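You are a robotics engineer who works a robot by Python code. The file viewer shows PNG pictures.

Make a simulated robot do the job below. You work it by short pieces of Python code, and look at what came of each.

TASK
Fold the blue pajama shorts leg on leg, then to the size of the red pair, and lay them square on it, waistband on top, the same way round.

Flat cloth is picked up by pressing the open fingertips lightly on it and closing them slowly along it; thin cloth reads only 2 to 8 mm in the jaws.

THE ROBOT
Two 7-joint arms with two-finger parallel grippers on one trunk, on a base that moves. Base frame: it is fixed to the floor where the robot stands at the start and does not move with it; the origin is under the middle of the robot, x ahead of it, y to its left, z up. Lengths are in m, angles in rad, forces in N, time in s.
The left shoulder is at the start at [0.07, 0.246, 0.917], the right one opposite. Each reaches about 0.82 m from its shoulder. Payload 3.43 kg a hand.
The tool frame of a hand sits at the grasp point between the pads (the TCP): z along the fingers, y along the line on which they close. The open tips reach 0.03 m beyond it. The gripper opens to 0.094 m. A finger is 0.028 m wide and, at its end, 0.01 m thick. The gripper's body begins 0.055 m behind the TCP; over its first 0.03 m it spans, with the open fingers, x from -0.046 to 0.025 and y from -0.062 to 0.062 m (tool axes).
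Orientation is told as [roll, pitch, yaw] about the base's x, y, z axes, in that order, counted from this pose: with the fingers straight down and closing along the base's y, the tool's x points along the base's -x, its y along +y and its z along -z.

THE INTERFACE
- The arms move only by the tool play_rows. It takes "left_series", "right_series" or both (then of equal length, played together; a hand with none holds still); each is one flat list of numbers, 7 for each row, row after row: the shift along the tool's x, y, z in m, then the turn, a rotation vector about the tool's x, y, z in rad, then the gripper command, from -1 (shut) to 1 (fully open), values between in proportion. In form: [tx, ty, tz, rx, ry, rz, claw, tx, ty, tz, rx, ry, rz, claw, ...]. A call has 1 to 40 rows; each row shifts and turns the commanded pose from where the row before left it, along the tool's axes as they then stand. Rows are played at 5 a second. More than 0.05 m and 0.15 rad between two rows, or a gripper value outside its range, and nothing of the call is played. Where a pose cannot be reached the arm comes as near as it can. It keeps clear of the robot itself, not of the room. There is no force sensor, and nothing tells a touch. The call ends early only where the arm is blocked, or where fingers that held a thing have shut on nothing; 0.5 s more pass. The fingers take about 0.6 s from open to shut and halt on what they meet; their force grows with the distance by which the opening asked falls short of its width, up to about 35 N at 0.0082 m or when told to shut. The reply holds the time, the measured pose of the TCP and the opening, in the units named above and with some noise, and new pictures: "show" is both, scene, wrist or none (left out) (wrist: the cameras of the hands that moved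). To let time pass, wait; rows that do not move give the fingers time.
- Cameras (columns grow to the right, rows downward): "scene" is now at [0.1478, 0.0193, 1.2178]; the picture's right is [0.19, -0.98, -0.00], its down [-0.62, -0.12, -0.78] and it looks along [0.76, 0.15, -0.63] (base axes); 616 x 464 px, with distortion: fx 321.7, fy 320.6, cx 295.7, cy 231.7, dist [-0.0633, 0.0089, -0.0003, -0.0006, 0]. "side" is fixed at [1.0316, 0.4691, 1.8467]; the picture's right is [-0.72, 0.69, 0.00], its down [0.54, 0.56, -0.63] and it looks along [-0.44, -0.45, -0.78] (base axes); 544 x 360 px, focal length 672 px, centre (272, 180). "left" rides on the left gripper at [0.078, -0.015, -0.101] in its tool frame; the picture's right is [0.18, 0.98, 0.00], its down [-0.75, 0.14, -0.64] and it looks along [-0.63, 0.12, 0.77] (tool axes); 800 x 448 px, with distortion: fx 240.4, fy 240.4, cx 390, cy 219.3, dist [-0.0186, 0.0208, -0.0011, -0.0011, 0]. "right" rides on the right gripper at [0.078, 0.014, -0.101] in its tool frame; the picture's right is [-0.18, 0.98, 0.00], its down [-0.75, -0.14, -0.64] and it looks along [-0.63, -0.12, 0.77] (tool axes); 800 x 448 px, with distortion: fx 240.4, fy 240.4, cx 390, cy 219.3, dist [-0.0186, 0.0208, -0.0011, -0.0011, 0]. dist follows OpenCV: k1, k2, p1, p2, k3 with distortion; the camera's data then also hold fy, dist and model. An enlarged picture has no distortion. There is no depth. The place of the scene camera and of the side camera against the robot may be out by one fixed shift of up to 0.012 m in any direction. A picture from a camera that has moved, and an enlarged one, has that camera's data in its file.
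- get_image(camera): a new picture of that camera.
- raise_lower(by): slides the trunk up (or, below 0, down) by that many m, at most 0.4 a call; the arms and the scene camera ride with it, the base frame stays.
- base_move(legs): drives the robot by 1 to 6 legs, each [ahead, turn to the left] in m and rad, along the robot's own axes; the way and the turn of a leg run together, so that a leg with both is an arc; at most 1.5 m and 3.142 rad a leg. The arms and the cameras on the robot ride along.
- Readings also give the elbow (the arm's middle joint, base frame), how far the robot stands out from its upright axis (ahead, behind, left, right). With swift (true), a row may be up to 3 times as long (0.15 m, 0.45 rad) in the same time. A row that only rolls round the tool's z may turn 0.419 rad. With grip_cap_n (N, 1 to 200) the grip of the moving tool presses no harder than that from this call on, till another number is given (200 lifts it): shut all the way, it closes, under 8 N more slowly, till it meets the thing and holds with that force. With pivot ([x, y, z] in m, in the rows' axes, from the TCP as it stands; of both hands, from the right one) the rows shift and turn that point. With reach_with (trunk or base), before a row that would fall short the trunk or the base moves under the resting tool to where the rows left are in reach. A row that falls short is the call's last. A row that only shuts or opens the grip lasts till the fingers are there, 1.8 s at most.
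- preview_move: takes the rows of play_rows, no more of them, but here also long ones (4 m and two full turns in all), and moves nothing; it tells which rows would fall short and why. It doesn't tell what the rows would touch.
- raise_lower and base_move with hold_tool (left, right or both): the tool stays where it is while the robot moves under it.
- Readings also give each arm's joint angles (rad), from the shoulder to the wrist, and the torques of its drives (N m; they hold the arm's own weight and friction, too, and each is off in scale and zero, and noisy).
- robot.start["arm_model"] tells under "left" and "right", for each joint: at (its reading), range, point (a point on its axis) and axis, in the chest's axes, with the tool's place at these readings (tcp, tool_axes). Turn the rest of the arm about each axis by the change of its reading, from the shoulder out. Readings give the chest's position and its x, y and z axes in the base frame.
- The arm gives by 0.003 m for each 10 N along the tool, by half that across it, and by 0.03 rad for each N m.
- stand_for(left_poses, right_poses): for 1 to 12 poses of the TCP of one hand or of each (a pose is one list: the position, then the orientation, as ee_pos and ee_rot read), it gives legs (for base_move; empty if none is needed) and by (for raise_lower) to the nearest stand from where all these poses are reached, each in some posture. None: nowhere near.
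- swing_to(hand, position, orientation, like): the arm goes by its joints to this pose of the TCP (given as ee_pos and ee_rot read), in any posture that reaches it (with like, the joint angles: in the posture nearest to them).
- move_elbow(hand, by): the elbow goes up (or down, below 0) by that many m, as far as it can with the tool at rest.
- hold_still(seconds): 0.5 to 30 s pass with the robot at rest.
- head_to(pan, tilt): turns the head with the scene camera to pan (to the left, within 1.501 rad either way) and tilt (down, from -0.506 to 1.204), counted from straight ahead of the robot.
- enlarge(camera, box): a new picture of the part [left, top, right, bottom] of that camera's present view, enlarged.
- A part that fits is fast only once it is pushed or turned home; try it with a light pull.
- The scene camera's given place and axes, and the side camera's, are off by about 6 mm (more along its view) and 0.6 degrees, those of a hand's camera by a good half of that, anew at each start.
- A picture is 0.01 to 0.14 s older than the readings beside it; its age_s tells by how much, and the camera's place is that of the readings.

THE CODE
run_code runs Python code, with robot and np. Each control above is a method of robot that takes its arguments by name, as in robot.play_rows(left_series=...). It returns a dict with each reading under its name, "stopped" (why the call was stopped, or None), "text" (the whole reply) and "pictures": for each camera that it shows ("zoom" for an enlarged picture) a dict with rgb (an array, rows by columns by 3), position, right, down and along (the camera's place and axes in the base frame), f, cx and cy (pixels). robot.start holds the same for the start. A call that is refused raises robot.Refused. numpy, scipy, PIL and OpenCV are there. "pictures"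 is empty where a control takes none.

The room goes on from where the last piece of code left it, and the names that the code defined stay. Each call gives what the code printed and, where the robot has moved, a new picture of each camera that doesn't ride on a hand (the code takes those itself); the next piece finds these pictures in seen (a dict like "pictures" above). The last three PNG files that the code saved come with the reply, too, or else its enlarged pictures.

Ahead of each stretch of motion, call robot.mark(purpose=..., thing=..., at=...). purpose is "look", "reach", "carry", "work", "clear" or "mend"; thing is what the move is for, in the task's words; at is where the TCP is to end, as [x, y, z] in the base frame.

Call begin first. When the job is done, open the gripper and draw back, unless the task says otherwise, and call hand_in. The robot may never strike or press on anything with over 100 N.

Request:
begin()

```text
The code runs in /workdir/runs/start0.
time_s: 0.0
left_ee_pos: [0.5441, 0.2206, 1.115]
left_ee_rot: [0.0, -0.002, 0.002]
left_opening: 0.094
left_joint angles: [2.574, 0.042, 0.257, 0.613, 0.881, -2.606, 1.192]
left_joint torques: [16.05, -0.35, 1.14, -5.98, 0.09, 0.02, -0.06]
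left_elbow: [0.25, 0.251, 1.146]
right_ee_pos: [0.3828, -0.1818, 1.0739]
right_ee_rot: [0.0, -0.002, 0.0]
right_opening: 0.094
right_joint angles: [2.698, 0.709, 1.199, 1.634, 0.26, -2.489, 1.897]
right_joint torques: [9.79, -2.2, 4.76, -4.7, 0.13, 0.02, -0.05]
right_elbow: [0.182, -0.414, 1.127]
trunk travel left (down, up): [-0.497, 0.343]
robot x, y, heading: [-0.002, -0.0002, -0.001]
stands out: [0.6, 0.27, 0.31, 0.49]
chest position: [0.0001, 0.0, 0.9166]
chest axes: [[1.0, 0.0, -0.0001], [0.0, 1.0, 0.0], [0.0001, 0.0, 1.0]]
head pan, tilt: [0.195, 0.681]
at 0 s; pictures: scene, side
```

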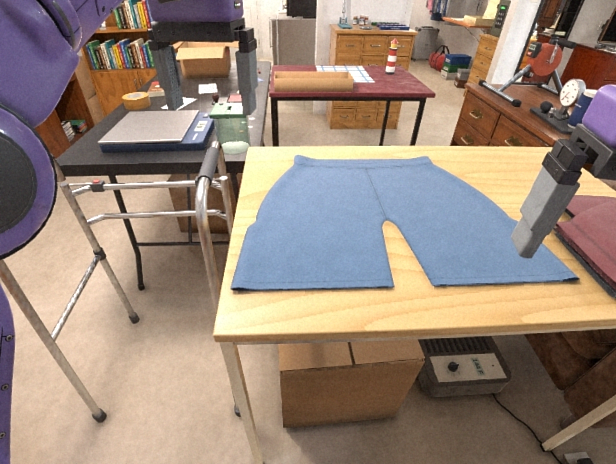

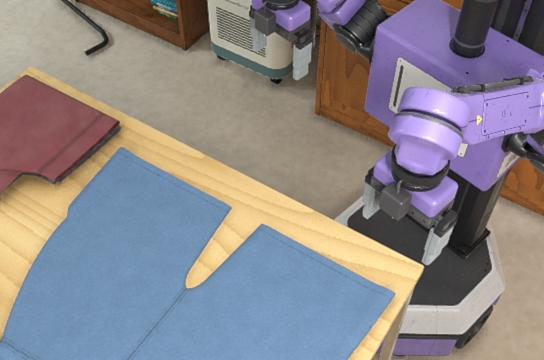

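```python
import cv2, json
from PIL import Image
print(robot.start.keys())
for k,v in robot.start.items():
    if k not in('pictures','text'): print(k, v)
for c in ['scene','side','left','right']:
    r=robot.get_image(camera=c)
    p=r['pictures'][c]
    print(c,{k:v for k,v in p.items() if k!='rgb'})
    im=Image.fromarray(p['rgb'])
    if c in('left','right'): im.save(f'{c}0.png')
    globals()['p0_'+c]=p
Image.fromarray(p0_scene['rgb']).resize((1232,928),Image.LANCZOS).save('scene0.png')
```

```text
dict_keys(['stopped', 'text', 'time_s', 'left_ee_pos', 'left_ee_rot', 'left_opening', 'left_joint angles', 'left_joint torques', 'left_elbow', 'right_ee_pos', 'right_ee_rot', 'right_opening', 'right_joint angles', 'right_joint torques', 'right_elbow', 'trunk travel left (down, up)', 'robot x, y, heading', 'stands out', 'chest position', 'chest axes', 'head pan, tilt', 'pictures', 'arm_model'])
stopped None
time_s 0.0
left_ee_pos [0.5441, 0.2206, 1.115]
left_ee_rot [0.0, -0.002, 0.002]
left_opening 0.094
left_joint angles [2.574, 0.042, 0.257, 0.613, 0.881, -2.606, 1.192]
left_joint torques [16.05, -0.35, 1.14, -5.98, 0.09, 0.02, -0.06]
left_elbow [0.25, 0.251, 1.146]
right_ee_pos [0.3828, -0.1818, 1.0739]
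right_ee_rot [0.0, -0.002, 0.0]
right_opening 0.094
right_joint angles [2.698, 0.709, 1.199, 1.634, 0.26, -2.489, 1.897]
right_joint torques [9.79, -2.2, 4.76, -4.7, 0.13, 0.02, -0.05]
right_elbow [0.182, -0.414, 1.127]
trunk travel left (down, up) [-0.497, 0.343]
robot x, y, heading [-0.002, -0.0002, -0.001]
stands out [0.6, 0.27, 0.31, 0.49]
chest position [0.0001, 0.0, 0.9166]
chest axes [[1.0, 0.0, -0.0001], [0.0, 1.0, 0.0], [0.0001, 0.0, 1.0]]
head pan, tilt [0.195, 0.681]
arm_model {'left': {'at': [2.57506, 0.04224, 0.25691, 0.61191, 0.88209, -2.60665, 1.19258], 'range': [[-1.15192, 2.96706], [-0.40143, 2.56563], [-2.56563, 2.56563], [0.03491, 2.51327], [-2.86234, 2.86234], [-2.86234, 2.86234], [-3.00197, 3.00197]], 'point': [[0.0699, 0.1771, 0.0001], [0.0699, 0.2463, 0.0001], [0.1165, 0.25, 0.0733], [0.2495, 0.251, 0.229], [0.3362, 0.246, 0.2983], [0.5434, 0.2207, 0.3886], [0.5435, 0.2207, 0.3336]], 'axis': [[0.0, -1.0, 0.0], [-0.8438, 0.0, 0.5366], [-0.5362, -0.0422, -0.8431], [0.1924, 0.9663, -0.1708], [-0.911, 0.1112, -0.3971], [-0.8054, -0.3211, 0.4983], [-0.0024, 0.0, 1.0]], 'slides': [False, False, False, False, False, False, False], 'tcp': [0.5439, 0.2207, 0.1986], 'tool_axes': [[-1.0, -0.0017, -0.0024], [-0.0017, 1.0, -0.0001], [0.0024, 0.0, -1.0]]}, 'right': {'at': [2.69793, 0.70895, 1.19887, 1.63433, 0.2604, -2.48866, 1.89682], 'range': [[-1.15192, 2.96706], [-0.40143, 2.56563], [-2.56563, 2.56563], [0.03491, 2.51327], [-2.86234, 2.86234], [-2.86234, 2.86234], [-3.00197, 3.00197]], 'point': [[0.0699, -0.177, 0.0001], [0.0699, -0.2463, 0.0001], [0.0982, -0.3028, 0.0596], [0.1817, -0.4138, 0.2102], [0.2531, -0.3518, 0.2684], [0.382, -0.1819, 0.3475], [0.3821, -0.1818, 0.2925]], 'axis': [[0.0, -1.0, 0.0], [0.9032, 0.0, -0.4292], [0.3258, -0.651, 0.6856], [-0.7399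, 0.2759, 0.6136], [0.5667, 0.747, 0.3475], [0.8217, 0.2776, -0.4977], [0.0028, 0.0006, -1.0]], 'slides': [False, False, False, False, False, False, False], 'tcp': [0.3825, -0.1817, 0.1575], 'tool_axes': [[-1.0, 0.0, -0.0028], [0.0, 1.0, 0.0006], [0.0028, 0.0006, -1.0]]}}
scene {'position': array([0.1478, 0.0193, 1.2178]), 'right': array([ 1.945e-01, -9.809e-01, -1.000e-04]), 'down': array([-0.6171, -0.1223, -0.7773]), 'along': array([ 0.7625,  0.1512, -0.6291]), 'f': 321.7, 'cx': 295.7, 'cy': 231.7, 'fy': 320.6, 'dist': array([-0.0633,  0.0089, -0.0003, -0.0006,  0.    ]), 'model': 'radial', 'age_s': 0.024}
side {'position': array([1.0316, 0.4691, 1.8467]), 'right': array([-0.7196,  0.6944,  0.    ]), 'down': array([ 0.5405,  0.5602, -0.6277]), 'along': array([-0.4359, -0.4517, -0.7784]), 'f': 671.8, 'cx': 272.0, 'cy': 180.0, 'age_s': 0.033}
left {'position': array([0.4659, 0.2067, 1.2158]), 'right': array([-1.857e-01,  9.826e-01, -2.000e-04]), 'down': array([0.7521, 0.1422, 0.6435]), 'along': array([ 0.6324,  0.1193, -0.7655]), 'f': 240.4, 'cx': 390.0, 'cy': 219.3, 'fy': 240.4, 'dist': array([-0.0186,  0.0208, -0.0011, -0.0011,  0.    ]), 'model': 'radial', 'age_s': 0.022}
right {'position': array([ 0.3056, -0.1682,  1.1756]), 'right': array([0.1841, 0.9829, 0.0011]), 'down': array([ 0.7521, -0.1416,  0.6437]), 'along': array([ 0.6329, -0.1176, -0.7653]), 'f': 240.4, 'cx': 390.0, 'cy': 219.3, 'fy': 240.4, 'dist': array([-0.0186,  0.0208, -0.0011, -0.0011,  0.    ]), 'model': 'radial', 'age_s': 0.024}
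at 0 s; pictures: left0.png, right0.png, scene0.png
```

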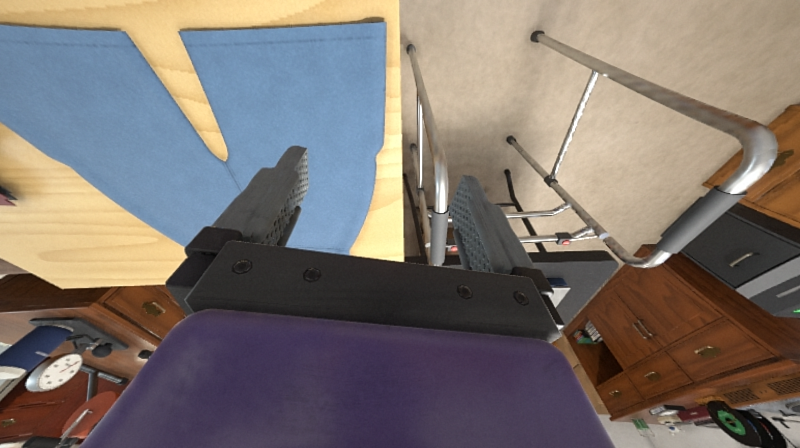

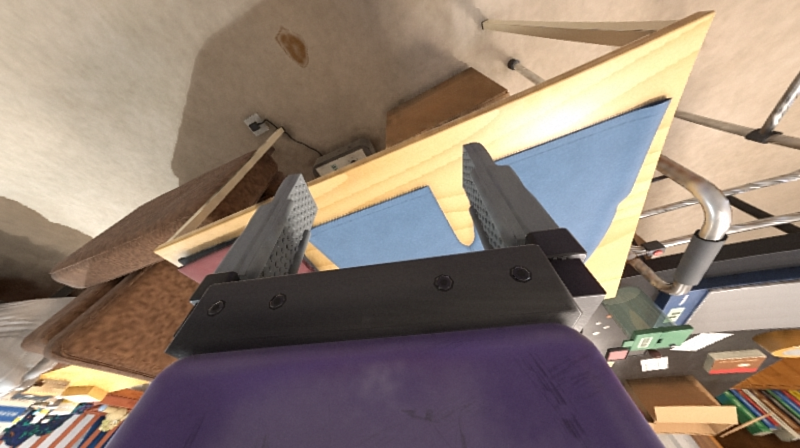

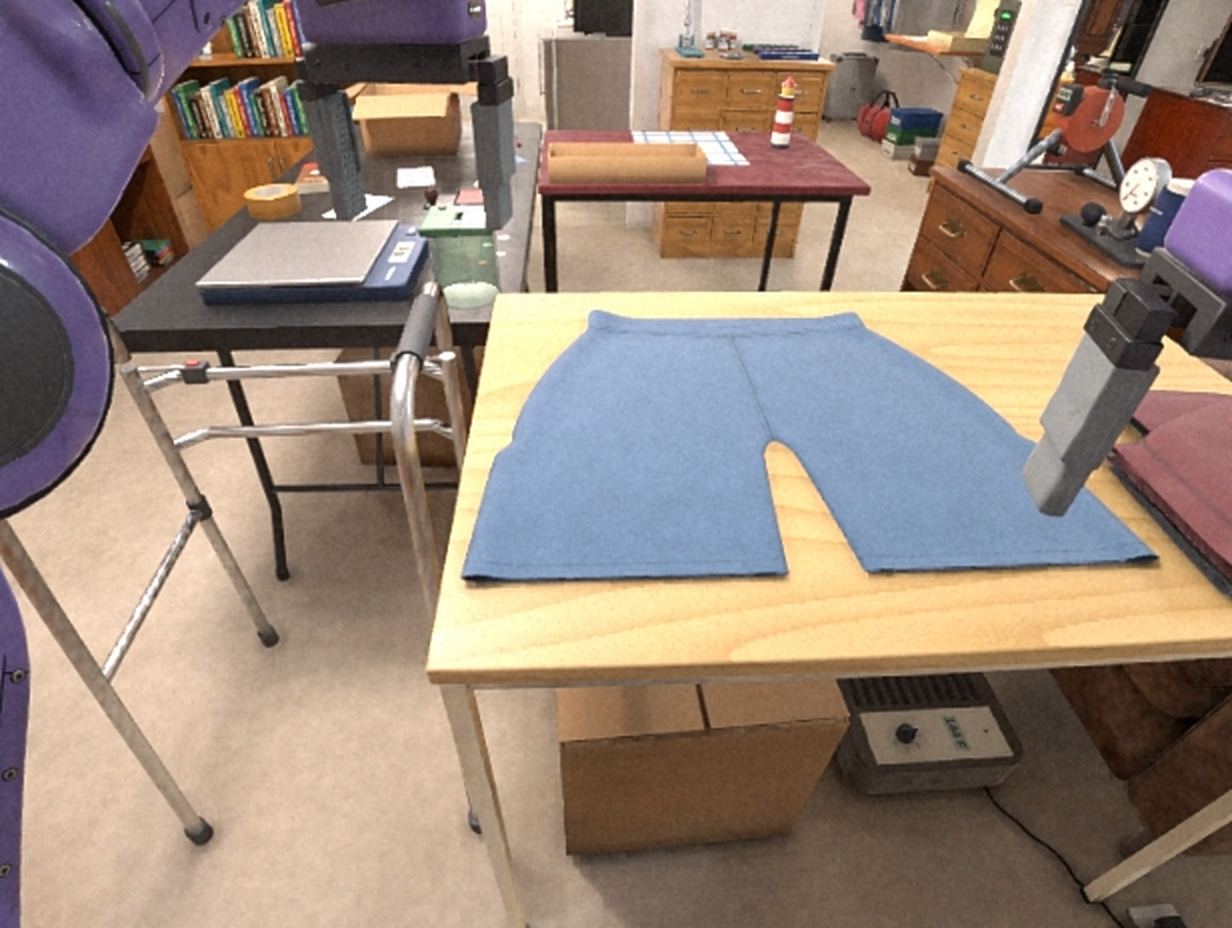

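```python
def ray(p,u,v):
    f=p['f'];fy=p.get('fy',f)
    if p.get('dist') is not None and np.any(p.get('dist')):
        K=np.array([[f,0,p['cx']],[0,fy,p['cy']],[0,0,1.]])
        x,y=cv2.undistortPointsIter(np.array([[[u,v]]],float),K,np.array(p['dist'],float),None,None,(3,50,1e-9))[0,0]
    else: x,y=(u-p['cx'])/f,(v-p['cy'])/fy
    d=np.array(p['along'])+x*np.array(p['right'])+y*np.array(p['down'])
    return np.array(p['position']),d/np.linalg.norm(d)
def tri(obs):
    A=np.zeros((3,3));b=np.zeros(3)
    R=[ray(*o) for o in obs]
    for o,d in R:
        M=np.eye(3)-np.outer(d,d);A+=M;b+=M@o
    X=np.linalg.solve(A,b)
    return X,[round(float(np.linalg.norm(np.cross(X-o,d))),4) for o,d in R]
def onz(p,u,v,z):
    o,d=ray(p,u,v);return o+d*(z-o[2])/d[2]
def proj(p,X):
    X=np.atleast_2d(X)-np.array(p['position'])
    z=X@np.array(p['along']);x=X@np.array(p['right'])/z;y=X@np.array(p['down'])/z
    if p.get('dist') is not None:
        k1,k2,p1,p2,k3=p['dist'];r2=x*x+y*y;s=1+k1*r2+k2*r2**2+k3*r2**3
        x,y=x*s+2*p1*x*y+p2*(r2+2*x*x),y*s+p1*(r2+2*y*y)+2*p2*x*y
    return np.stack([p['f']*x+p['cx'],p.get('fy',p['f'])*y+p['cy']],1)
np.set_printoptions(precision=4,suppress=True)
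S,D,L,Rr=p0_scene,p0_side,p0_left,p0_right
pts={'tabNL':[(S,214.5,333),(D,423,266),(Rr,714,12)],
'LO':[(S,231.5,288),(D,394,291),(L,385,21),(Rr,671,98)],
'LI':[(S,393.5,287),(D,262,224),(L,179,32)],
'RI':[(S,434,286),(D,231,208),(L,126,31),(Rr,428,186)],
'RO':[(S,579,279),(D,121,148)],
'crotch':[(S,388,220),(D,188,288),(L,226,161),(Rr,468,246)]}
for k,o in pts.items():
    print(k,*tri(o))
    print('   ',[onz(*q,0.74)[:2] for q in o])
r=robot.enlarge(camera='side',box=[0,50,180,210]);pz=r['pictures']['zoom']
r=robot.enlarge(camera='scene',box=[480,160,616,320])
```

```text
tabNL [0.3868 0.1938 0.8015] [0.0061, 0.0029, 0.0059]
    [array([0.4288, 0.2166]), array([0.3506, 0.1805]), array([0.3933, 0.254 ])]
LO [0.4704 0.1966 0.8104] [0.0056, 0.0014, 0.0046, 0.0046]
    [array([0.5311, 0.2227]), array([0.4328, 0.1767]), array([0.4716, 0.2002]), array([0.4963, 0.2669])]
LI [ 0.5363 -0.072   0.8019] [0.0016, 0.0017, 0.0029]
    [array([ 0.5946, -0.0875]), array([ 0.5052, -0.1053]), array([ 0.5479, -0.11  ])]
RI [ 0.5523 -0.1421  0.7988] [0.0024, 0.0022, 0.0042, 0.0009]
    [array([ 0.6122, -0.1672]), array([ 0.5234, -0.1784]), array([ 0.5648, -0.1853]), array([ 0.59  , -0.1388])]
RO [ 0.6149 -0.4113  0.8051] [0.0019, 0.0019]
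    [array([ 0.6872, -0.4762]), array([ 0.5882, -0.469 ])]
crotch [ 0.7263 -0.0647  0.8007] [0.005, 0.0028, 0.0063, 0.0025]
    [array([ 0.817, -0.082]), array([ 0.7056, -0.0953]), array([ 0.7638, -0.0961]), array([ 0.7937, -0.051 ])]
at 0 s; pictures: 006_zoom.png, 007_zoom.png
```

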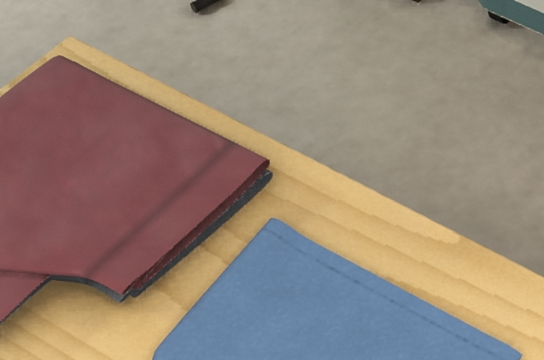

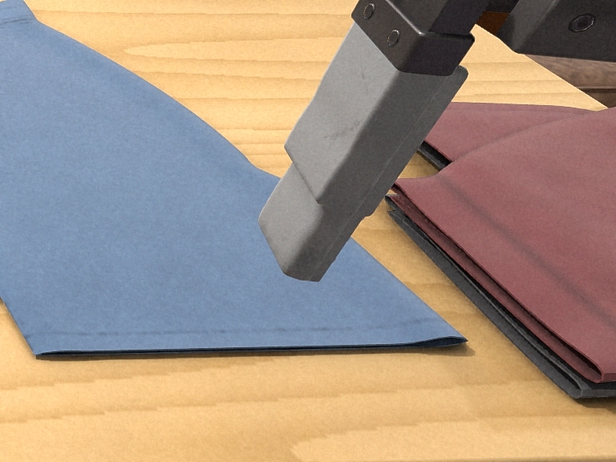

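```python
robot.mark(purpose='look',thing='red pair',at=[0.3828,-0.1818,1.0739])
r=robot.head_to(pan=-0.55,tilt=0.68)
p1_scene=r['pictures']['scene']
Image.fromarray(p1_scene['rgb']).resize((1232,928),Image.LANCZOS).save('scene1.png')
print({k:v for k,v in p1_scene.items() if k!='rgb'})
```

```text
{'position': array([ 0.135 , -0.0521,  1.2178]), 'right': array([-0.5232, -0.8522,  0.    ]), 'down': array([-0.5362,  0.3291, -0.7773]), 'along': array([ 0.6624, -0.4067, -0.6291]), 'f': 321.7, 'cx': 295.7, 'cy': 231.7, 'fy': 320.6, 'dist': array([-0.0633,  0.0089, -0.0003, -0.0006,  0.    ]), 'model': 'radial', 'age_s': 0.027}
at 2 s; pictures: scene, side, scene1.png
```

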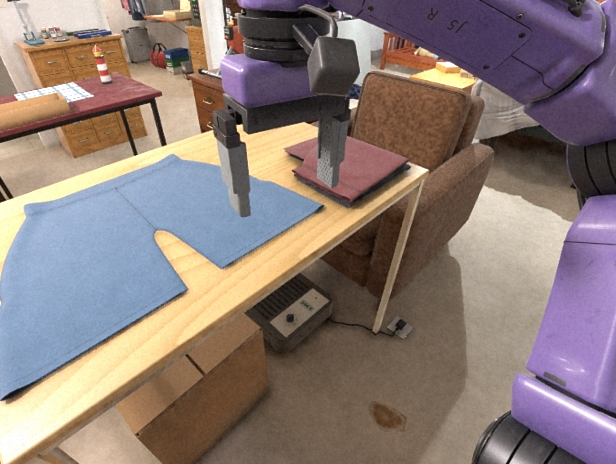

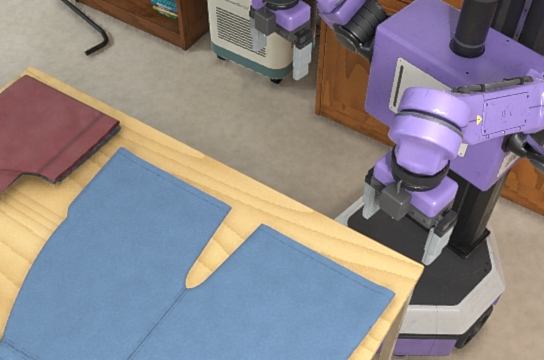

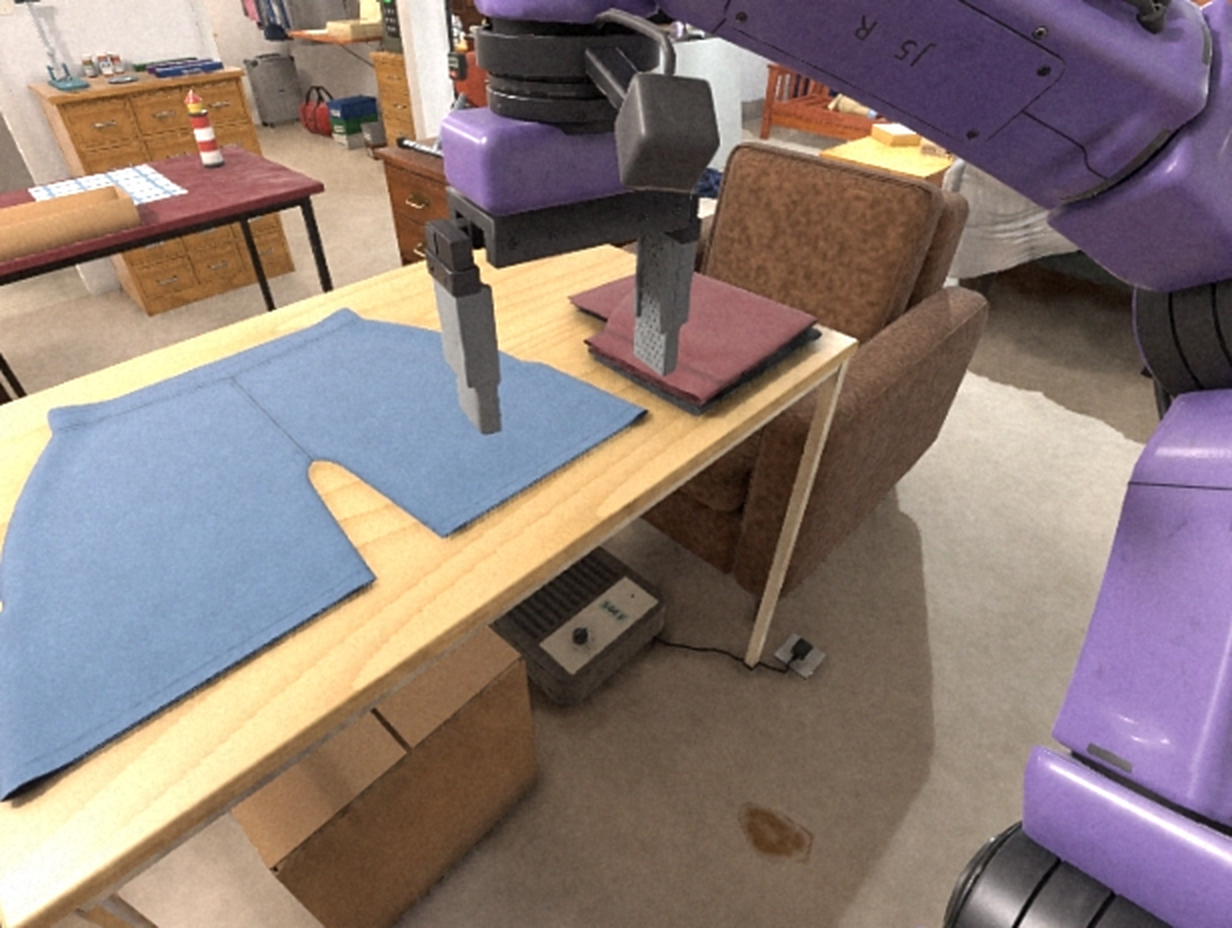

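```python
r=robot.enlarge(camera='scene',box=[275,110,435,230]);pzr=r['pictures']['zoom']
Image.fromarray(pzr['rgb']).resize((1232,924),Image.LANCZOS).save('redzoom.png')
def ortho(p,z,xr=(0.3,1.2),yr=(-0.9,0.4),s=800,grid=True):
    H=int(round((xr[1]-xr[0])*s));W=int(round((yr[1]-yr[0])*s))
    xs=xr[1]-np.arange(H)/s;ys=yr[1]-np.arange(W)/s
    X,Y=np.meshgrid(xs,ys,indexing='ij')
    P=np.stack([X.ravel(),Y.ravel(),np.full(X.size,z)],1)
    uv=proj(p,P).astype(np.float32)
    Q=P-np.array(p['position']);dz=Q@np.array(p['along'])
    uv[dz<0.35*np.linalg.norm(Q,axis=1)]=-100
    im=cv2.remap(np.ascontiguousarray(p['rgb']),uv[:,0].reshape(H,W),uv[:,1].reshape(H,W),cv2.INTER_CUBIC)
    if grid:
        ov=im.copy()
        for x in np.arange(np.ceil(xr[0]*10),xr[1]*10+.01)/10:
            r_=int(round((xr[1]-x)*s));cv2.line(ov,(0,r_),(W,r_),(255,255,255),1);cv2.putText(im,f'{x:.1f}',(2,r_-2),0,0.45,(0,255,0),1)
        for y in np.arange(np.ceil(yr[0]*10),yr[1]*10+.01)/10:
            c_=int(round((yr[1]-y)*s));cv2.line(ov,(c_,0),(c_,H),(255,255,255),1);cv2.putText(im,f'{y:.1f}',(c_+2,12),0,0.45,(0,255,0),1)
        im=cv2.addWeighted(im,0.7,ov,0.3,0)
    return im
Image.fromarray(ortho(p1_scene,0.80)).save('o1.png')
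Image.fromarray(ortho(p0_side,0.80)).save('o2.png')
```

```text
at 2 s; pictures: redzoom.png, o1.png, o2.png
```

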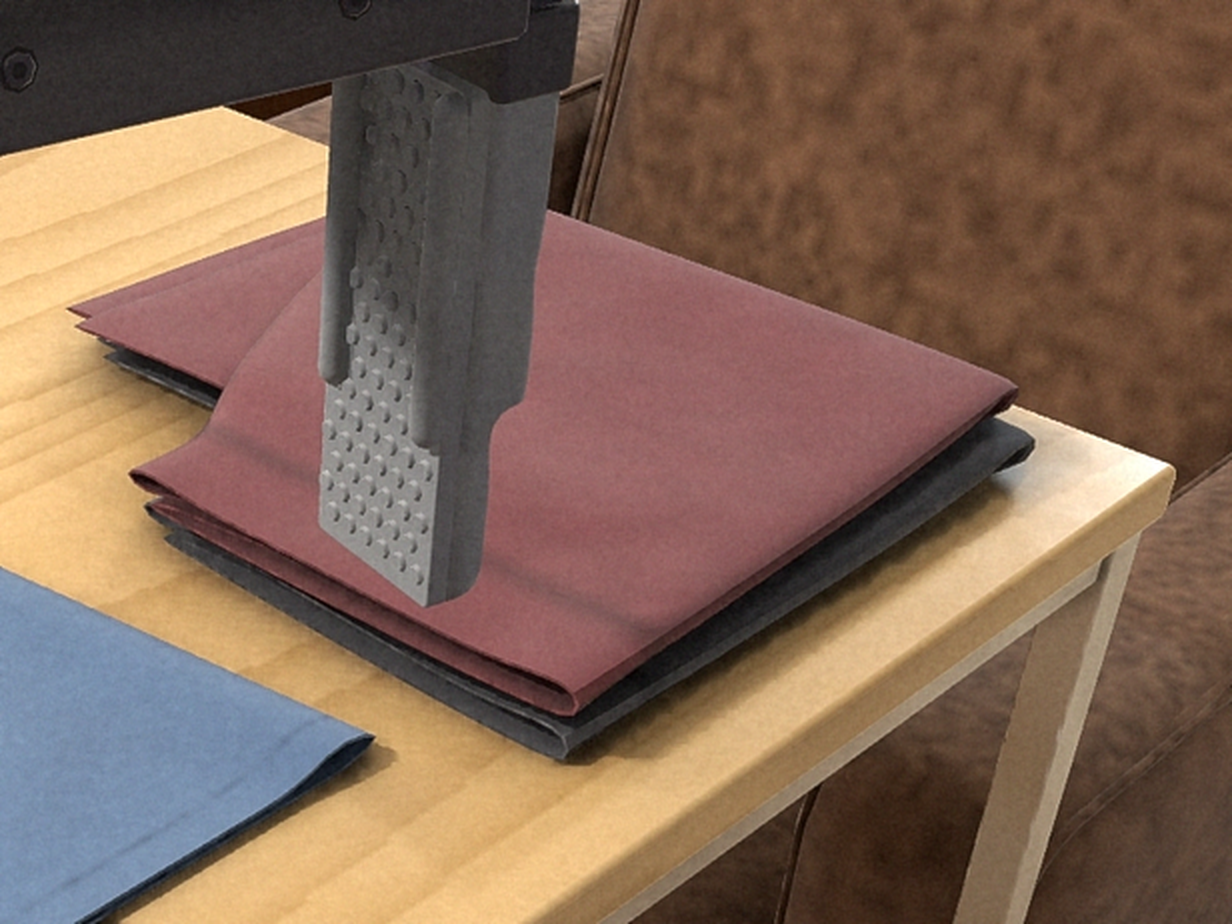

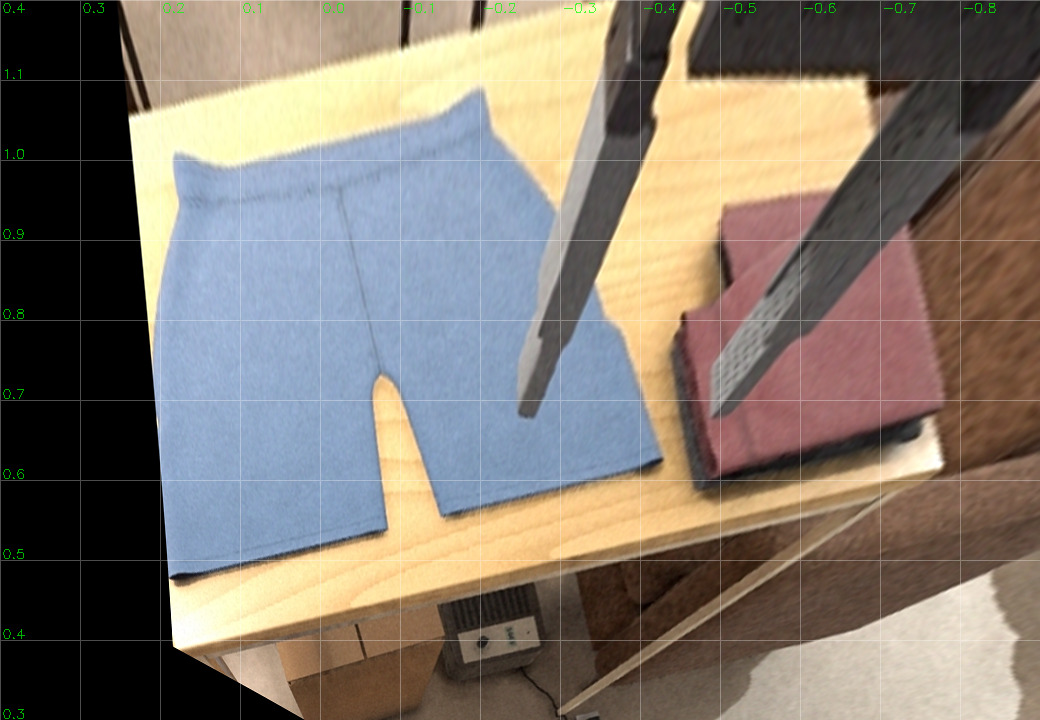

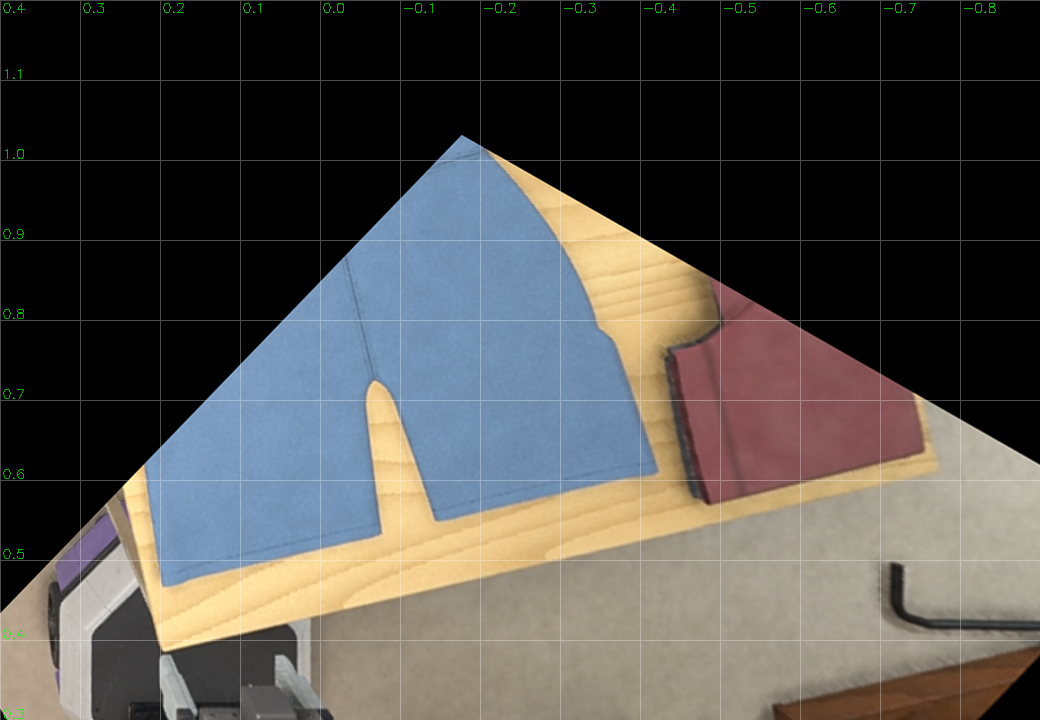

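```python
S1=p1_scene
print('red NL top',tri([(pzr,578/2,690/2),(pz,269,161)]))
print('red NL bot',tri([(pzr,575/2,714/2),(pz,268,169)]))
print('dark NL',tri([(pzr,566/2,757/2),(pz,271,181)]))
print('red NR top',tri([(pzr,1018/2,386/2),(pz,57,55)]))
print('red waist far',tri([(pzr,131/2,472/2),(pz,124,293)]))
print('blue RO',tri([(pzr,374/2,737/2),(pz,273,218)]))
print('table NR',tri([(pzr,1173/2,467/2),(pz,68,37)]))
print('table FR',onz(pzr,222/2,106/2,0.80))
print('table FL',onz(S,248,147,0.80))
TH=0.229;O=np.array([0.388,0.197]);ea=np.array([np.cos(TH),np.sin(TH)]);eb=np.array([-np.sin(TH),np.cos(TH)])
def toT(X): X=np.array(X);return np.array([(X[:2]-O)@ea,(X[:2]-O)@eb,*X[2:]])
def frT(T): T=np.array(T,float);return np.array([*(O+T[0]*ea+T[1]*eb),*T[2:]])
for n,p,u,v in [('carton FL',S,283,428),('carton FR',S,395,416),('carton FR',S1,268,388),('heater FL',S,432,397),('heater FR',S,506,392),('heater',S1,280,352),('heater',S1,332,316),('leg NR',S1,376,333),('leg NR',S,545,449),('walker',S,99,418),('walker',S,237,413),('walker',S,134,319),('chair',S1,385,297),('chair',S1,445,250),('socket',S1,400,328)]:
    print(n,onz(p,u,v,0),toT(onz(p,u,v,0)))
print('robot',toT([0,0]))
for u,v in [(335,222),(362,197),(490,355),(440,380),(505,290)]: print('base',onz(D,u,v,0.2))
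r=robot.enlarge(camera='side',box=[300,0,544,360])
```

```text
red NL top (array([ 0.579 , -0.4652,  0.8255]), [0.0044, 0.0044])
red NL bot (array([ 0.5811, -0.4672,  0.815 ]), [0.0046, 0.0046])
dark NL (array([ 0.5817, -0.4663,  0.7995]), [0.0045, 0.0045])
red NR top (array([ 0.6471, -0.7217,  0.8302]), [0.0016, 0.0016])
red waist far (array([ 0.7637, -0.4235,  0.8244]), [0.0041, 0.0041])
blue RO (array([ 0.6121, -0.4178,  0.8076]), [0.0031, 0.0031])
table NR (array([ 0.6128, -0.7739,  0.7994]), [0.0016, 0.0016])
table FR [ 1.0972 -0.6777  0.8   ]
table FL [1.035  0.3454 0.8   ]
carton FL [0.5485 0.1435 0.    ] [ 0.1442 -0.0885  0.    ]
carton FR [ 0.6617 -0.241   0.    ] [ 0.1672 -0.4887  0.    ]
carton FR [ 0.6663 -0.2554  0.    ] [ 0.1684 -0.5037  0.    ]
heater FL [ 0.7553 -0.3804  0.    ] [ 0.2266 -0.6457  0.    ]
heater FR [ 0.8215 -0.6667  0.    ] [ 0.2261 -0.9396  0.    ]
heater [ 0.7746 -0.3688  0.    ] [ 0.2481 -0.6388  0.    ]
heater [ 0.808  -0.6597  0.    ] [ 0.2145 -0.9297  0.    ]
leg NR [ 0.6333 -0.7692  0.    ] [ 0.0196 -0.9967  0.    ]
leg NR [ 0.6339 -0.7477  0.    ] [ 0.025  -0.9759  0.    ]
walker [0.4389 0.797  0.    ] [0.1857 0.5728 0.    ]
walker [0.5646 0.3165 0.    ] [0.1992 0.0763 0.    ]
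walker [0.8557 0.9129 0.    ] [0.618 0.591 0.   ]
chair [ 0.7616 -0.944   0.    ] [ 0.1049 -1.196   0.    ]
chair [ 0.8302 -1.4774  0.    ] [ 0.0506 -1.731   0.    ]
socket [ 0.5954 -0.8772  0.    ] [-0.0419 -1.0933  0.    ]
robot [-0.4226 -0.1038]
base [ 0.0859 -0.2389  0.2   ]
base [-0.0436 -0.2451  0.2   ]
base [0.1074 0.3285 0.2   ]
base [0.2555 0.2793 0.2   ]
base [-0.084   0.2465  0.2   ]
at 2 s; pictures: 011_zoom.png
```

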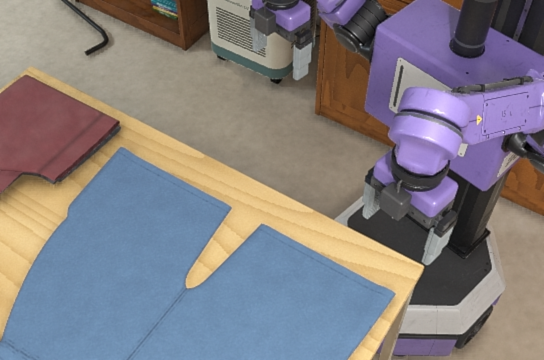

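```python
def zoom(cam,box,name=None,scale=2):
    p=robot.enlarge(camera=cam,box=box)['pictures']['zoom']
    if name:
        im=Image.fromarray(p['rgb']);im.resize((int(im.width*scale),int(im.height*scale)),Image.LANCZOS).save(name)
    return p
zb=zoom('side',[300,170,544,331],'z1.png')
zl=zoom('left',[250,0,450,112],'z2.png',1.5)
zw=zoom('scene',[0,140,200,290],'z3.png')
```

```text
at 2 s; pictures: z1.png, z2.png, z3.png
```

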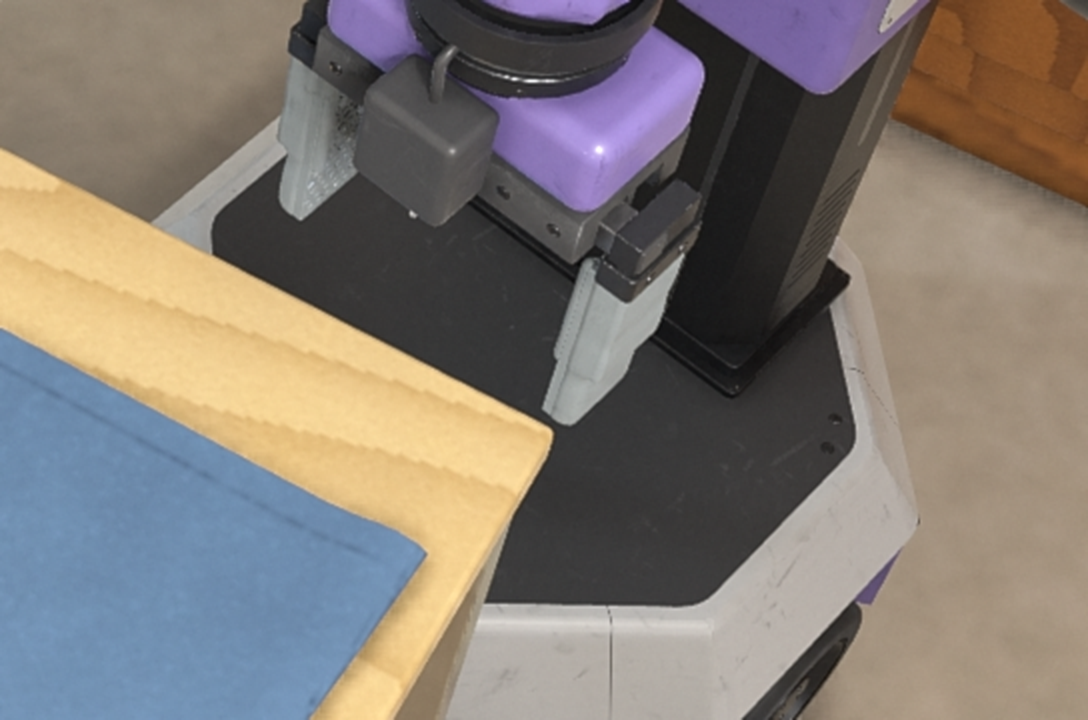

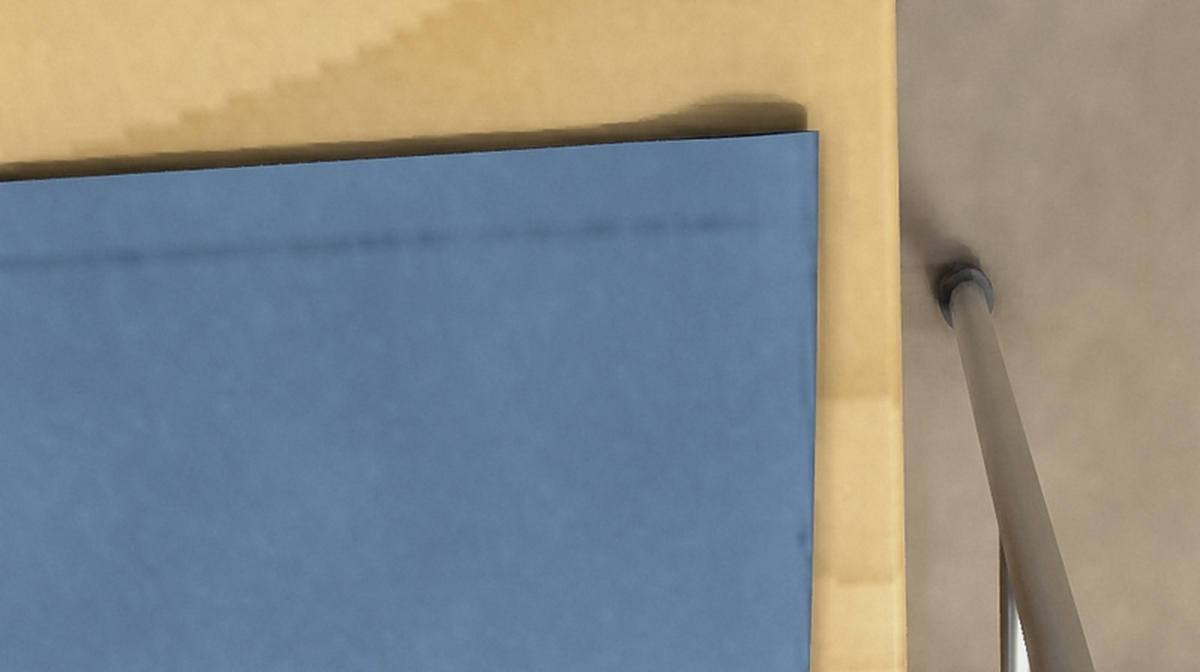

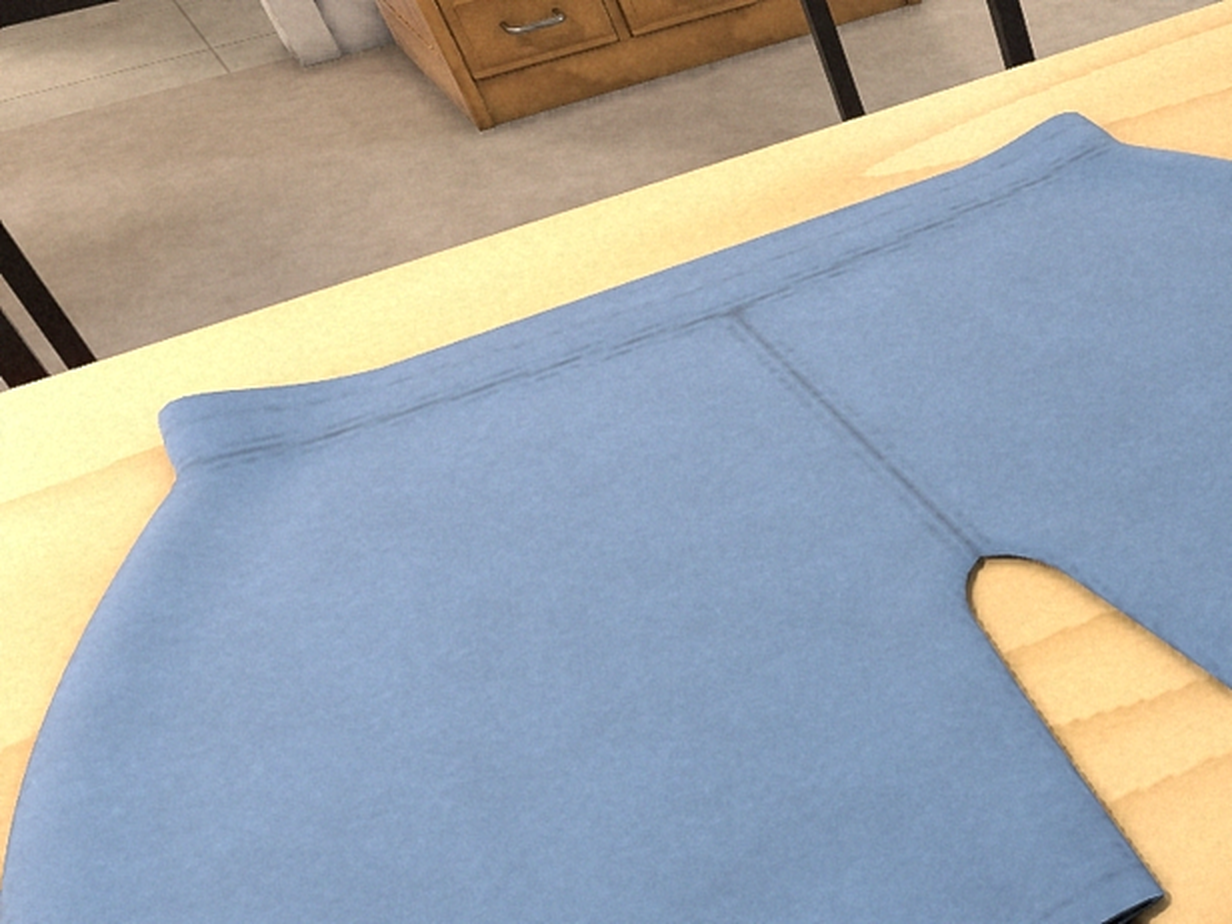

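```python
for z in (0.22,0.26,0.30):
    print(z,[onz(zb,u/2,v/2,z)[:2] for u,v in [(855,440),(703,603),(213,232),(917,522),(862,262),(160,215),(280,118),(490,603)]])
from scipy.spatial.transform import Rotation as Ro
from scipy.optimize import least_squares
AM=robot.start['arm_model']
def rod(ax,t):
    K=np.array([[0,-ax[2],ax[1]],[ax[2],0,-ax[0]],[-ax[1],ax[0],0]])
    return np.eye(3)+np.sin(t)*K+(1-np.cos(t))*K@K
AMn={h:dict(at=np.array(m['at']),rng=np.array(m['range']),pt=np.array(m['point']),ax=np.array(m['axis'])/np.linalg.norm(m['axis'],axis=1)[:,None],tcp=np.array(m['tcp']),R=Ro.from_matrix(np.array(m['tool_axes']).T).as_matrix()) for h,m in AM.items()}
def fk(h,q):
    m=AMn[h];R=np.eye(3);t=np.zeros(3);P=[];A=[]
    for i in range(7):
        P.append(R@m['pt'][i]+t);A.append(R@m['ax'][i])
        Ri=rod(m['ax'][i],q[i]-m['at'][i]);ti=m['pt'][i]-Ri@m['pt'][i]
        t=R@ti+t;R=R@Ri
    return R@m['tcp']+t,R@m['R'],np.array(P),np.array(A)
for h in AMn:
    p,R,P,A=fk(h,np.zeros(7));print(h,p,'\n',P,'\n',A,'\n',R)
```

```text
0.22 [array([-0.1021,  0.1842]), array([0.0609, 0.1864]), array([ 0.0696, -0.2046]), array([-0.0801,  0.2448]), array([-0.2202,  0.1088]), array([ 0.0847, -0.2384]), array([-0.0345, -0.2367]), array([0.1539, 0.0967])]
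0.26 [array([-0.0743,  0.1912]), array([0.0848, 0.1934]), array([ 0.0933, -0.188 ]), array([-0.0528,  0.2503]), array([-0.1894,  0.1176]), array([ 0.108, -0.221]), array([-0.0083, -0.2193]), array([0.1755, 0.1059])]
0.3 [array([-0.0464,  0.1982]), array([0.1087, 0.2003]), array([ 0.1169, -0.1714]), array([-0.0255,  0.2558]), array([-0.1587,  0.1265]), array([ 0.1313, -0.2036]), array([ 0.0179, -0.202 ]), array([0.1971, 0.115 ])]
left [ 0.07    0.2463 -0.8139] 
 [[ 0.0699  0.1771  0.0001]
 [ 0.0699  0.2463  0.0001]
 [ 0.0699  0.2463 -0.0868]
 [ 0.0402  0.2463 -0.2894]
 [ 0.0699  0.2463 -0.3964]
 [ 0.0699  0.2463 -0.6239]
 [ 0.0699  0.2463 -0.6789]] 
 [[ 0.     -1.      0.    ]
 [ 1.      0.      0.0001]
 [-0.0001  0.      1.    ]
 [ 0.0001  1.      0.    ]
 [-0.0001 -0.      1.    ]
 [-0.0001 -0.866   0.5001]
 [-0.     -0.0001  1.    ]] 
 [[-1.      0.0001  0.    ]
 [ 0.0001  1.      0.0001]
 [-0.      0.0001 -1.    ]]
right [ 0.0701 -0.2462 -0.8139] 
 [[ 0.0699 -0.177   0.0001]
 [ 0.0699 -0.2463  0.0001]
 [ 0.0699 -0.2463 -0.0867]
 [ 0.0402 -0.2463 -0.2894]
 [ 0.0699 -0.2463 -0.3964]
 [ 0.07   -0.2462 -0.6239]
 [ 0.0701 -0.2462 -0.6789]] 
 [[ 0.     -1.      0.    ]
 [-1.      0.     -0.0001]
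 [ 0.      0.     -1.    ]
 [-0.0001  1.      0.    ]
 [ 0.0001  0.0001 -1.    ]
 [ 0.0001 -0.8659 -0.5002]
 [ 0.0001 -0.     -1.    ]] 
 [[-1.     -0.0001  0.0001]
 [-0.0001  1.     -0.    ]
 [-0.0001 -0.     -1.    ]]
at 2 s; pictures: none, as the robot has not moved
```

```python
R0=np.diag([-1.,1,-1])
def Rrpy(r,p,y): return Ro.from_euler('xyz',[r,p,y]).as_matrix()@R0
def Rz(t): return rod(np.array([0,0,1.]),t)
def ik(h,p,R,q0,it=60):
    m=AMn[h];q=np.array(q0,float)
    for k in range(it):
        pp,RR,P,A=fk(h,q)
        e=np.r_[p-pp,0.3*Ro.from_matrix(R@RR.T).as_rotvec()]
        if np.linalg.norm(e)<3e-4:break
        J=np.vstack([np.cross(A,pp-P).T,0.3*A.T])
        dq=J.T@np.linalg.solve(J@J.T+4e-4*np.eye(6),e)
        dq*=min(1,0.3/np.abs(dq).max())
        q=np.clip(q+dq,m['rng'][:,0]+.03,m['rng'][:,1]-.03)
    return q,np.linalg.norm(e)
def tipT(a,b,z,r=0,p=0,y=0):
    R=Rrpy(*np.radians([r,p,y]));return np.array([a,b,z])-0.03*R[:,2],R
def toChest(st,p,R):
    a,b,hd,zc=st;Q=Rz(-np.radians(hd));return Q@(p-np.array([a,b,zc])),Q@R
def segd(p1,p2,q1,q2):
    s=np.linspace(0,1,12)[:,None];return np.linalg.norm((p1+s*(p2-p1))[:,None]-(q1+s*(q2-q1))[None],axis=2).min()
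def chk(st,h,pose,q0):
    p,R=toChest(st,*pose);q,e=ik(h,p,R,q0);pp,RR,P,A=fk(h,q)
    return q,e,np.linalg.norm(p-0.19*R[:,2]-P[1]),[P[1],P[3],P[5],pp]
def armd(A,B): return min(segd(A[i],A[i+1],B[j],B[j+1]) for i in range(3) for j in range(3))
qL0=np.array(robot.start['left_joint angles']);qR0=np.array(robot.start['right_joint angles'])
seq=[(tipT(.11,-.05,.80),tipT(.52,-.18,.80,0,-20)),
     (tipT(.12,-.14,.98),tipT(.52,-.30,.93,10,-20)),
     (tipT(.16,-.30,1.0),tipT(.52,-.49,.82,40,-15))]
for st in [(-.17,-.36,25,1.0),(-.17,-.36,35,1.0),(-.17,-.36,45,1.0),(-.17,-.42,35,1.0),(-.17,-.42,45,1.0),(-.17,-.42,45,1.1)]:
    ql,qr=qL0,qR0;print(st)
    for a,b in seq:
        ql,el,dl,Al=chk(st,'left',a,ql);qr,er,dr,Ar=chk(st,'right',b,qr)
        print('  L %.3f %.3f'%(el,dl),ql.round(2),Al[3].round(2),' R %.3f %.3f'%(er,dr),qr.round(2),'d %.3f'%armd(Al,Ar))
```

```text
(-0.17, -0.36, 25, 1.0)
  L 0.000 0.326 [ 2.83  0.12  0.32  2.25 -0.14 -0.77  0.3 ] [ 0.38  0.16 -0.17]  R 0.000 0.583 [ 1.73  0.23  1.28  0.95 -1.16 -1.56  1.64] d 0.354
  L 0.000 0.388 [ 2.94  0.37  0.81  2.    0.03 -1.53  0.93] [0.36 0.08 0.01]  R 0.000 0.515 [ 1.97  0.74  1.37  1.41 -1.03 -1.64  1.56] d 0.381
  L 0.000 0.472 [ 2.86 -0.05  1.04  1.63  0.25 -1.58  1.12] [ 0.32 -0.09  0.03]  R 0.000 0.486 [ 1.64  1.44  1.45  1.57 -0.69 -1.16  0.59] d 0.303
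(-0.17, -0.36, 35, 1.0)
  L 0.000 0.371 [ 2.73 -0.01  0.46  2.07 -0.05 -0.83  0.24] [ 0.41  0.09 -0.17]  R 0.000 0.539 [ 1.8   0.58  1.23  1.27 -1.2  -1.58  1.79] d 0.359
  L 0.000 0.425 [ 2.94  0.12  0.81  1.85  0.19 -1.48  0.69] [0.36 0.01 0.01]  R 0.000 0.475 [ 2.06  1.05  1.31  1.62 -1.04 -1.72  1.65] d 0.382
  L 0.000 0.503 [ 2.92 -0.24  1.04  1.47  0.41 -1.61  0.94] [ 0.3  -0.14  0.03]  R 0.000 0.461 [ 1.92  1.78  1.24  1.68 -0.74 -1.25  0.64] d 0.259
(-0.17, -0.36, 45, 1.0)
  L 0.000 0.414 [ 2.65 -0.15  0.58  1.89  0.02 -0.9   0.19] [ 0.42  0.02 -0.17]  R 0.000 0.496 [ 1.89  0.9   1.15  1.51 -1.23 -1.61  1.88] d 0.359
  L 0.000 0.460 [ 2.94 -0.09  0.84  1.69  0.33 -1.49  0.51] [ 0.36 -0.05  0.01]  R 0.000 0.440 [ 2.2   1.37  1.24  1.78 -1.05 -1.86  1.73] d 0.351
  L 0.001 0.531 [ 2.91 -0.37  1.12  1.31  0.45 -1.67  0.89] [ 0.28 -0.19  0.03]  R 0.000 0.448 [ 2.25  2.15  1.19  1.75 -0.87 -1.59  0.79] d 0.216
(-0.17, -0.42, 35, 1.0)
  L 0.000 0.386 [ 2.68  0.09  0.36  2.01 -0.12 -0.87  0.16] [ 0.44  0.14 -0.17]  R 0.000 0.578 [ 1.75  0.35  1.24  0.99 -1.15 -1.58  1.73] d 0.358
  L 0.000 0.426 [ 2.94  0.17  0.67  1.84  0.16 -1.49  0.56] [0.4  0.06 0.01]  R 0.000 0.501 [ 2.03  0.87  1.31  1.48 -1.04 -1.68  1.69] d 0.382
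  L 0.000 0.484 [ 2.93 -0.15  0.93  1.57  0.38 -1.58  0.82] [ 0.34 -0.09  0.03]  R 0.000 0.451 [ 1.82  1.67  1.3   1.73 -0.82 -1.12  0.73] d 0.312
(-0.17, -0.42, 45, 1.0)
  L 0.000 0.431 [ 2.58 -0.06  0.49  1.82 -0.04 -0.94  0.11] [ 0.46  0.06 -0.17]  R 0.000 0.535 [ 1.83  0.69  1.18  1.29 -1.19 -1.6   1.87] d 0.359
  L 0.000 0.464 [ 2.9  -0.05  0.72  1.67  0.31 -1.49  0.4 ] [ 0.4  -0.01  0.01]  R 0.000 0.463 [ 2.14  1.18  1.25  1.67 -1.06 -1.78  1.78] d 0.382
  L 0.000 0.516 [ 2.94 -0.31  0.98  1.4   0.49 -1.63  0.71] [ 0.32 -0.15  0.03]  R 0.000 0.432 [ 2.12  2.03  1.18  1.82 -0.92 -1.36  0.83] d 0.269
(-0.17, -0.42, 45, 1.1)
  L 0.000 0.438 [ 2.35 -0.15  0.42  1.79 -0.17 -0.69  0.09] [ 0.46  0.06 -0.27]  R 0.000 0.543 [ 1.66  0.66  1.15  1.24 -1.35 -1.39  1.85] d 0.359
  L 0.000 0.430 [ 2.78 -0.1   0.7   1.82  0.12 -1.16  0.33] [ 0.4  -0.01 -0.09]  R 0.000 0.445 [ 1.97  1.24  1.19  1.76 -1.29 -1.53  1.74] d 0.382
  L 0.000 0.482 [ 2.86 -0.37  0.98  1.58  0.32 -1.29  0.61] [ 0.32 -0.15 -0.07]  R 0.000 0.447 [ 1.95  1.98  1.    1.75 -0.91 -0.99  0.51] d 0.267
at 2 s; pictures: none, as the robot has not moved
```

```python
for n,u,v in [('appl',275,84),('appl',212,57),('dresser',317,115),('dresser',544,227),('shelf',185,48),('shelf',100,8),('hook',87,53),('hook',106,43),('hook',68,0)]:
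    print(n,toT(onz(D,u,v,0)))
def orthoT(p,z,ar=(-0.05,0.7),br=(-1.05,0.05),s=1000,grid=True,fr=None):
    fr=fr or (O,ea,eb)
    H=int(round((ar[1]-ar[0])*s));W=int(round((br[1]-br[0])*s))
    A,B=np.meshgrid(ar[1]-np.arange(H)/s,br[1]-np.arange(W)/s,indexing='ij')
    XY=fr[0]+A.reshape(-1,1)*fr[1]+B.reshape(-1,1)*fr[2]
    P=np.c_[XY,np.full(len(XY),z)]
    uv=proj(p,P).astype(np.float32)
    Q=P-np.array(p['position']);uv[Q@np.array(p['along'])<0.42*np.linalg.norm(Q,axis=1)]=-100
    im=cv2.remap(np.ascontiguousarray(p['rgb']),uv[:,0].reshape(H,W),uv[:,1].reshape(H,W),cv2.INTER_CUBIC)
    if grid:
        ov=im.copy();st=0.1 if s<1500 else 0.05
        for x in np.arange(np.ceil(ar[0]/st-1e-6),ar[1]/st+.01)*st:
            r_=int(round((ar[1]-x)*s));cv2.line(ov,(0,r_),(W,r_),(255,255,255),1);cv2.putText(im,f'{x:.2f}',(2,r_-2),0,0.4,(0,255,0),1);cv2.putText(ov,f'{x:.2f}',(2,r_-2),0,0.4,(0,255,0),1)
        for y in np.arange(np.ceil(br[0]/st-1e-6),br[1]/st+.01)*st:
            c_=int(round((br[1]-y)*s));cv2.line(ov,(c_,0),(c_,H),(255,255,255),1);cv2.putText(im,f'{y:.2f}',(c_+2,12),0,0.4,(0,255,0),1);cv2.putText(ov,f'{y:.2f}',(c_+2,12),0,0.4,(0,255,0),1)
        im=cv2.addWeighted(im,0.7,ov,0.3,0)
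    return im
a=orthoT(D,0,(-1.2,0.5),(-2.0,0.4),420);b=orthoT(S1,0,(-1.2,0.5),(-2.0,0.4),420);c=orthoT(Rr,0,(-1.2,0.5),(-2.0,0.4),420)
Image.fromarray(a).save('f1.png');Image.fromarray(b).save('f2.png');Image.fromarray(c).save('f3.png')
```

```text
appl [-0.9816 -0.9473  0.    ]
appl [-0.9765 -1.2543  0.    ]
dresser [-0.924 -0.719  0.   ]
dresser [-0.8863  0.1831  0.    ]
shelf [-0.961  -1.3831  0.    ]
shelf [-0.9717 -1.8668  0.    ]
hook [-0.7139 -1.7065  0.    ]
hook [-0.8053 -1.6831 -0.    ]
hook [-0.9372 -2.0274  0.    ]
at 2 s; pictures: f1.png, f2.png, f3.png
```

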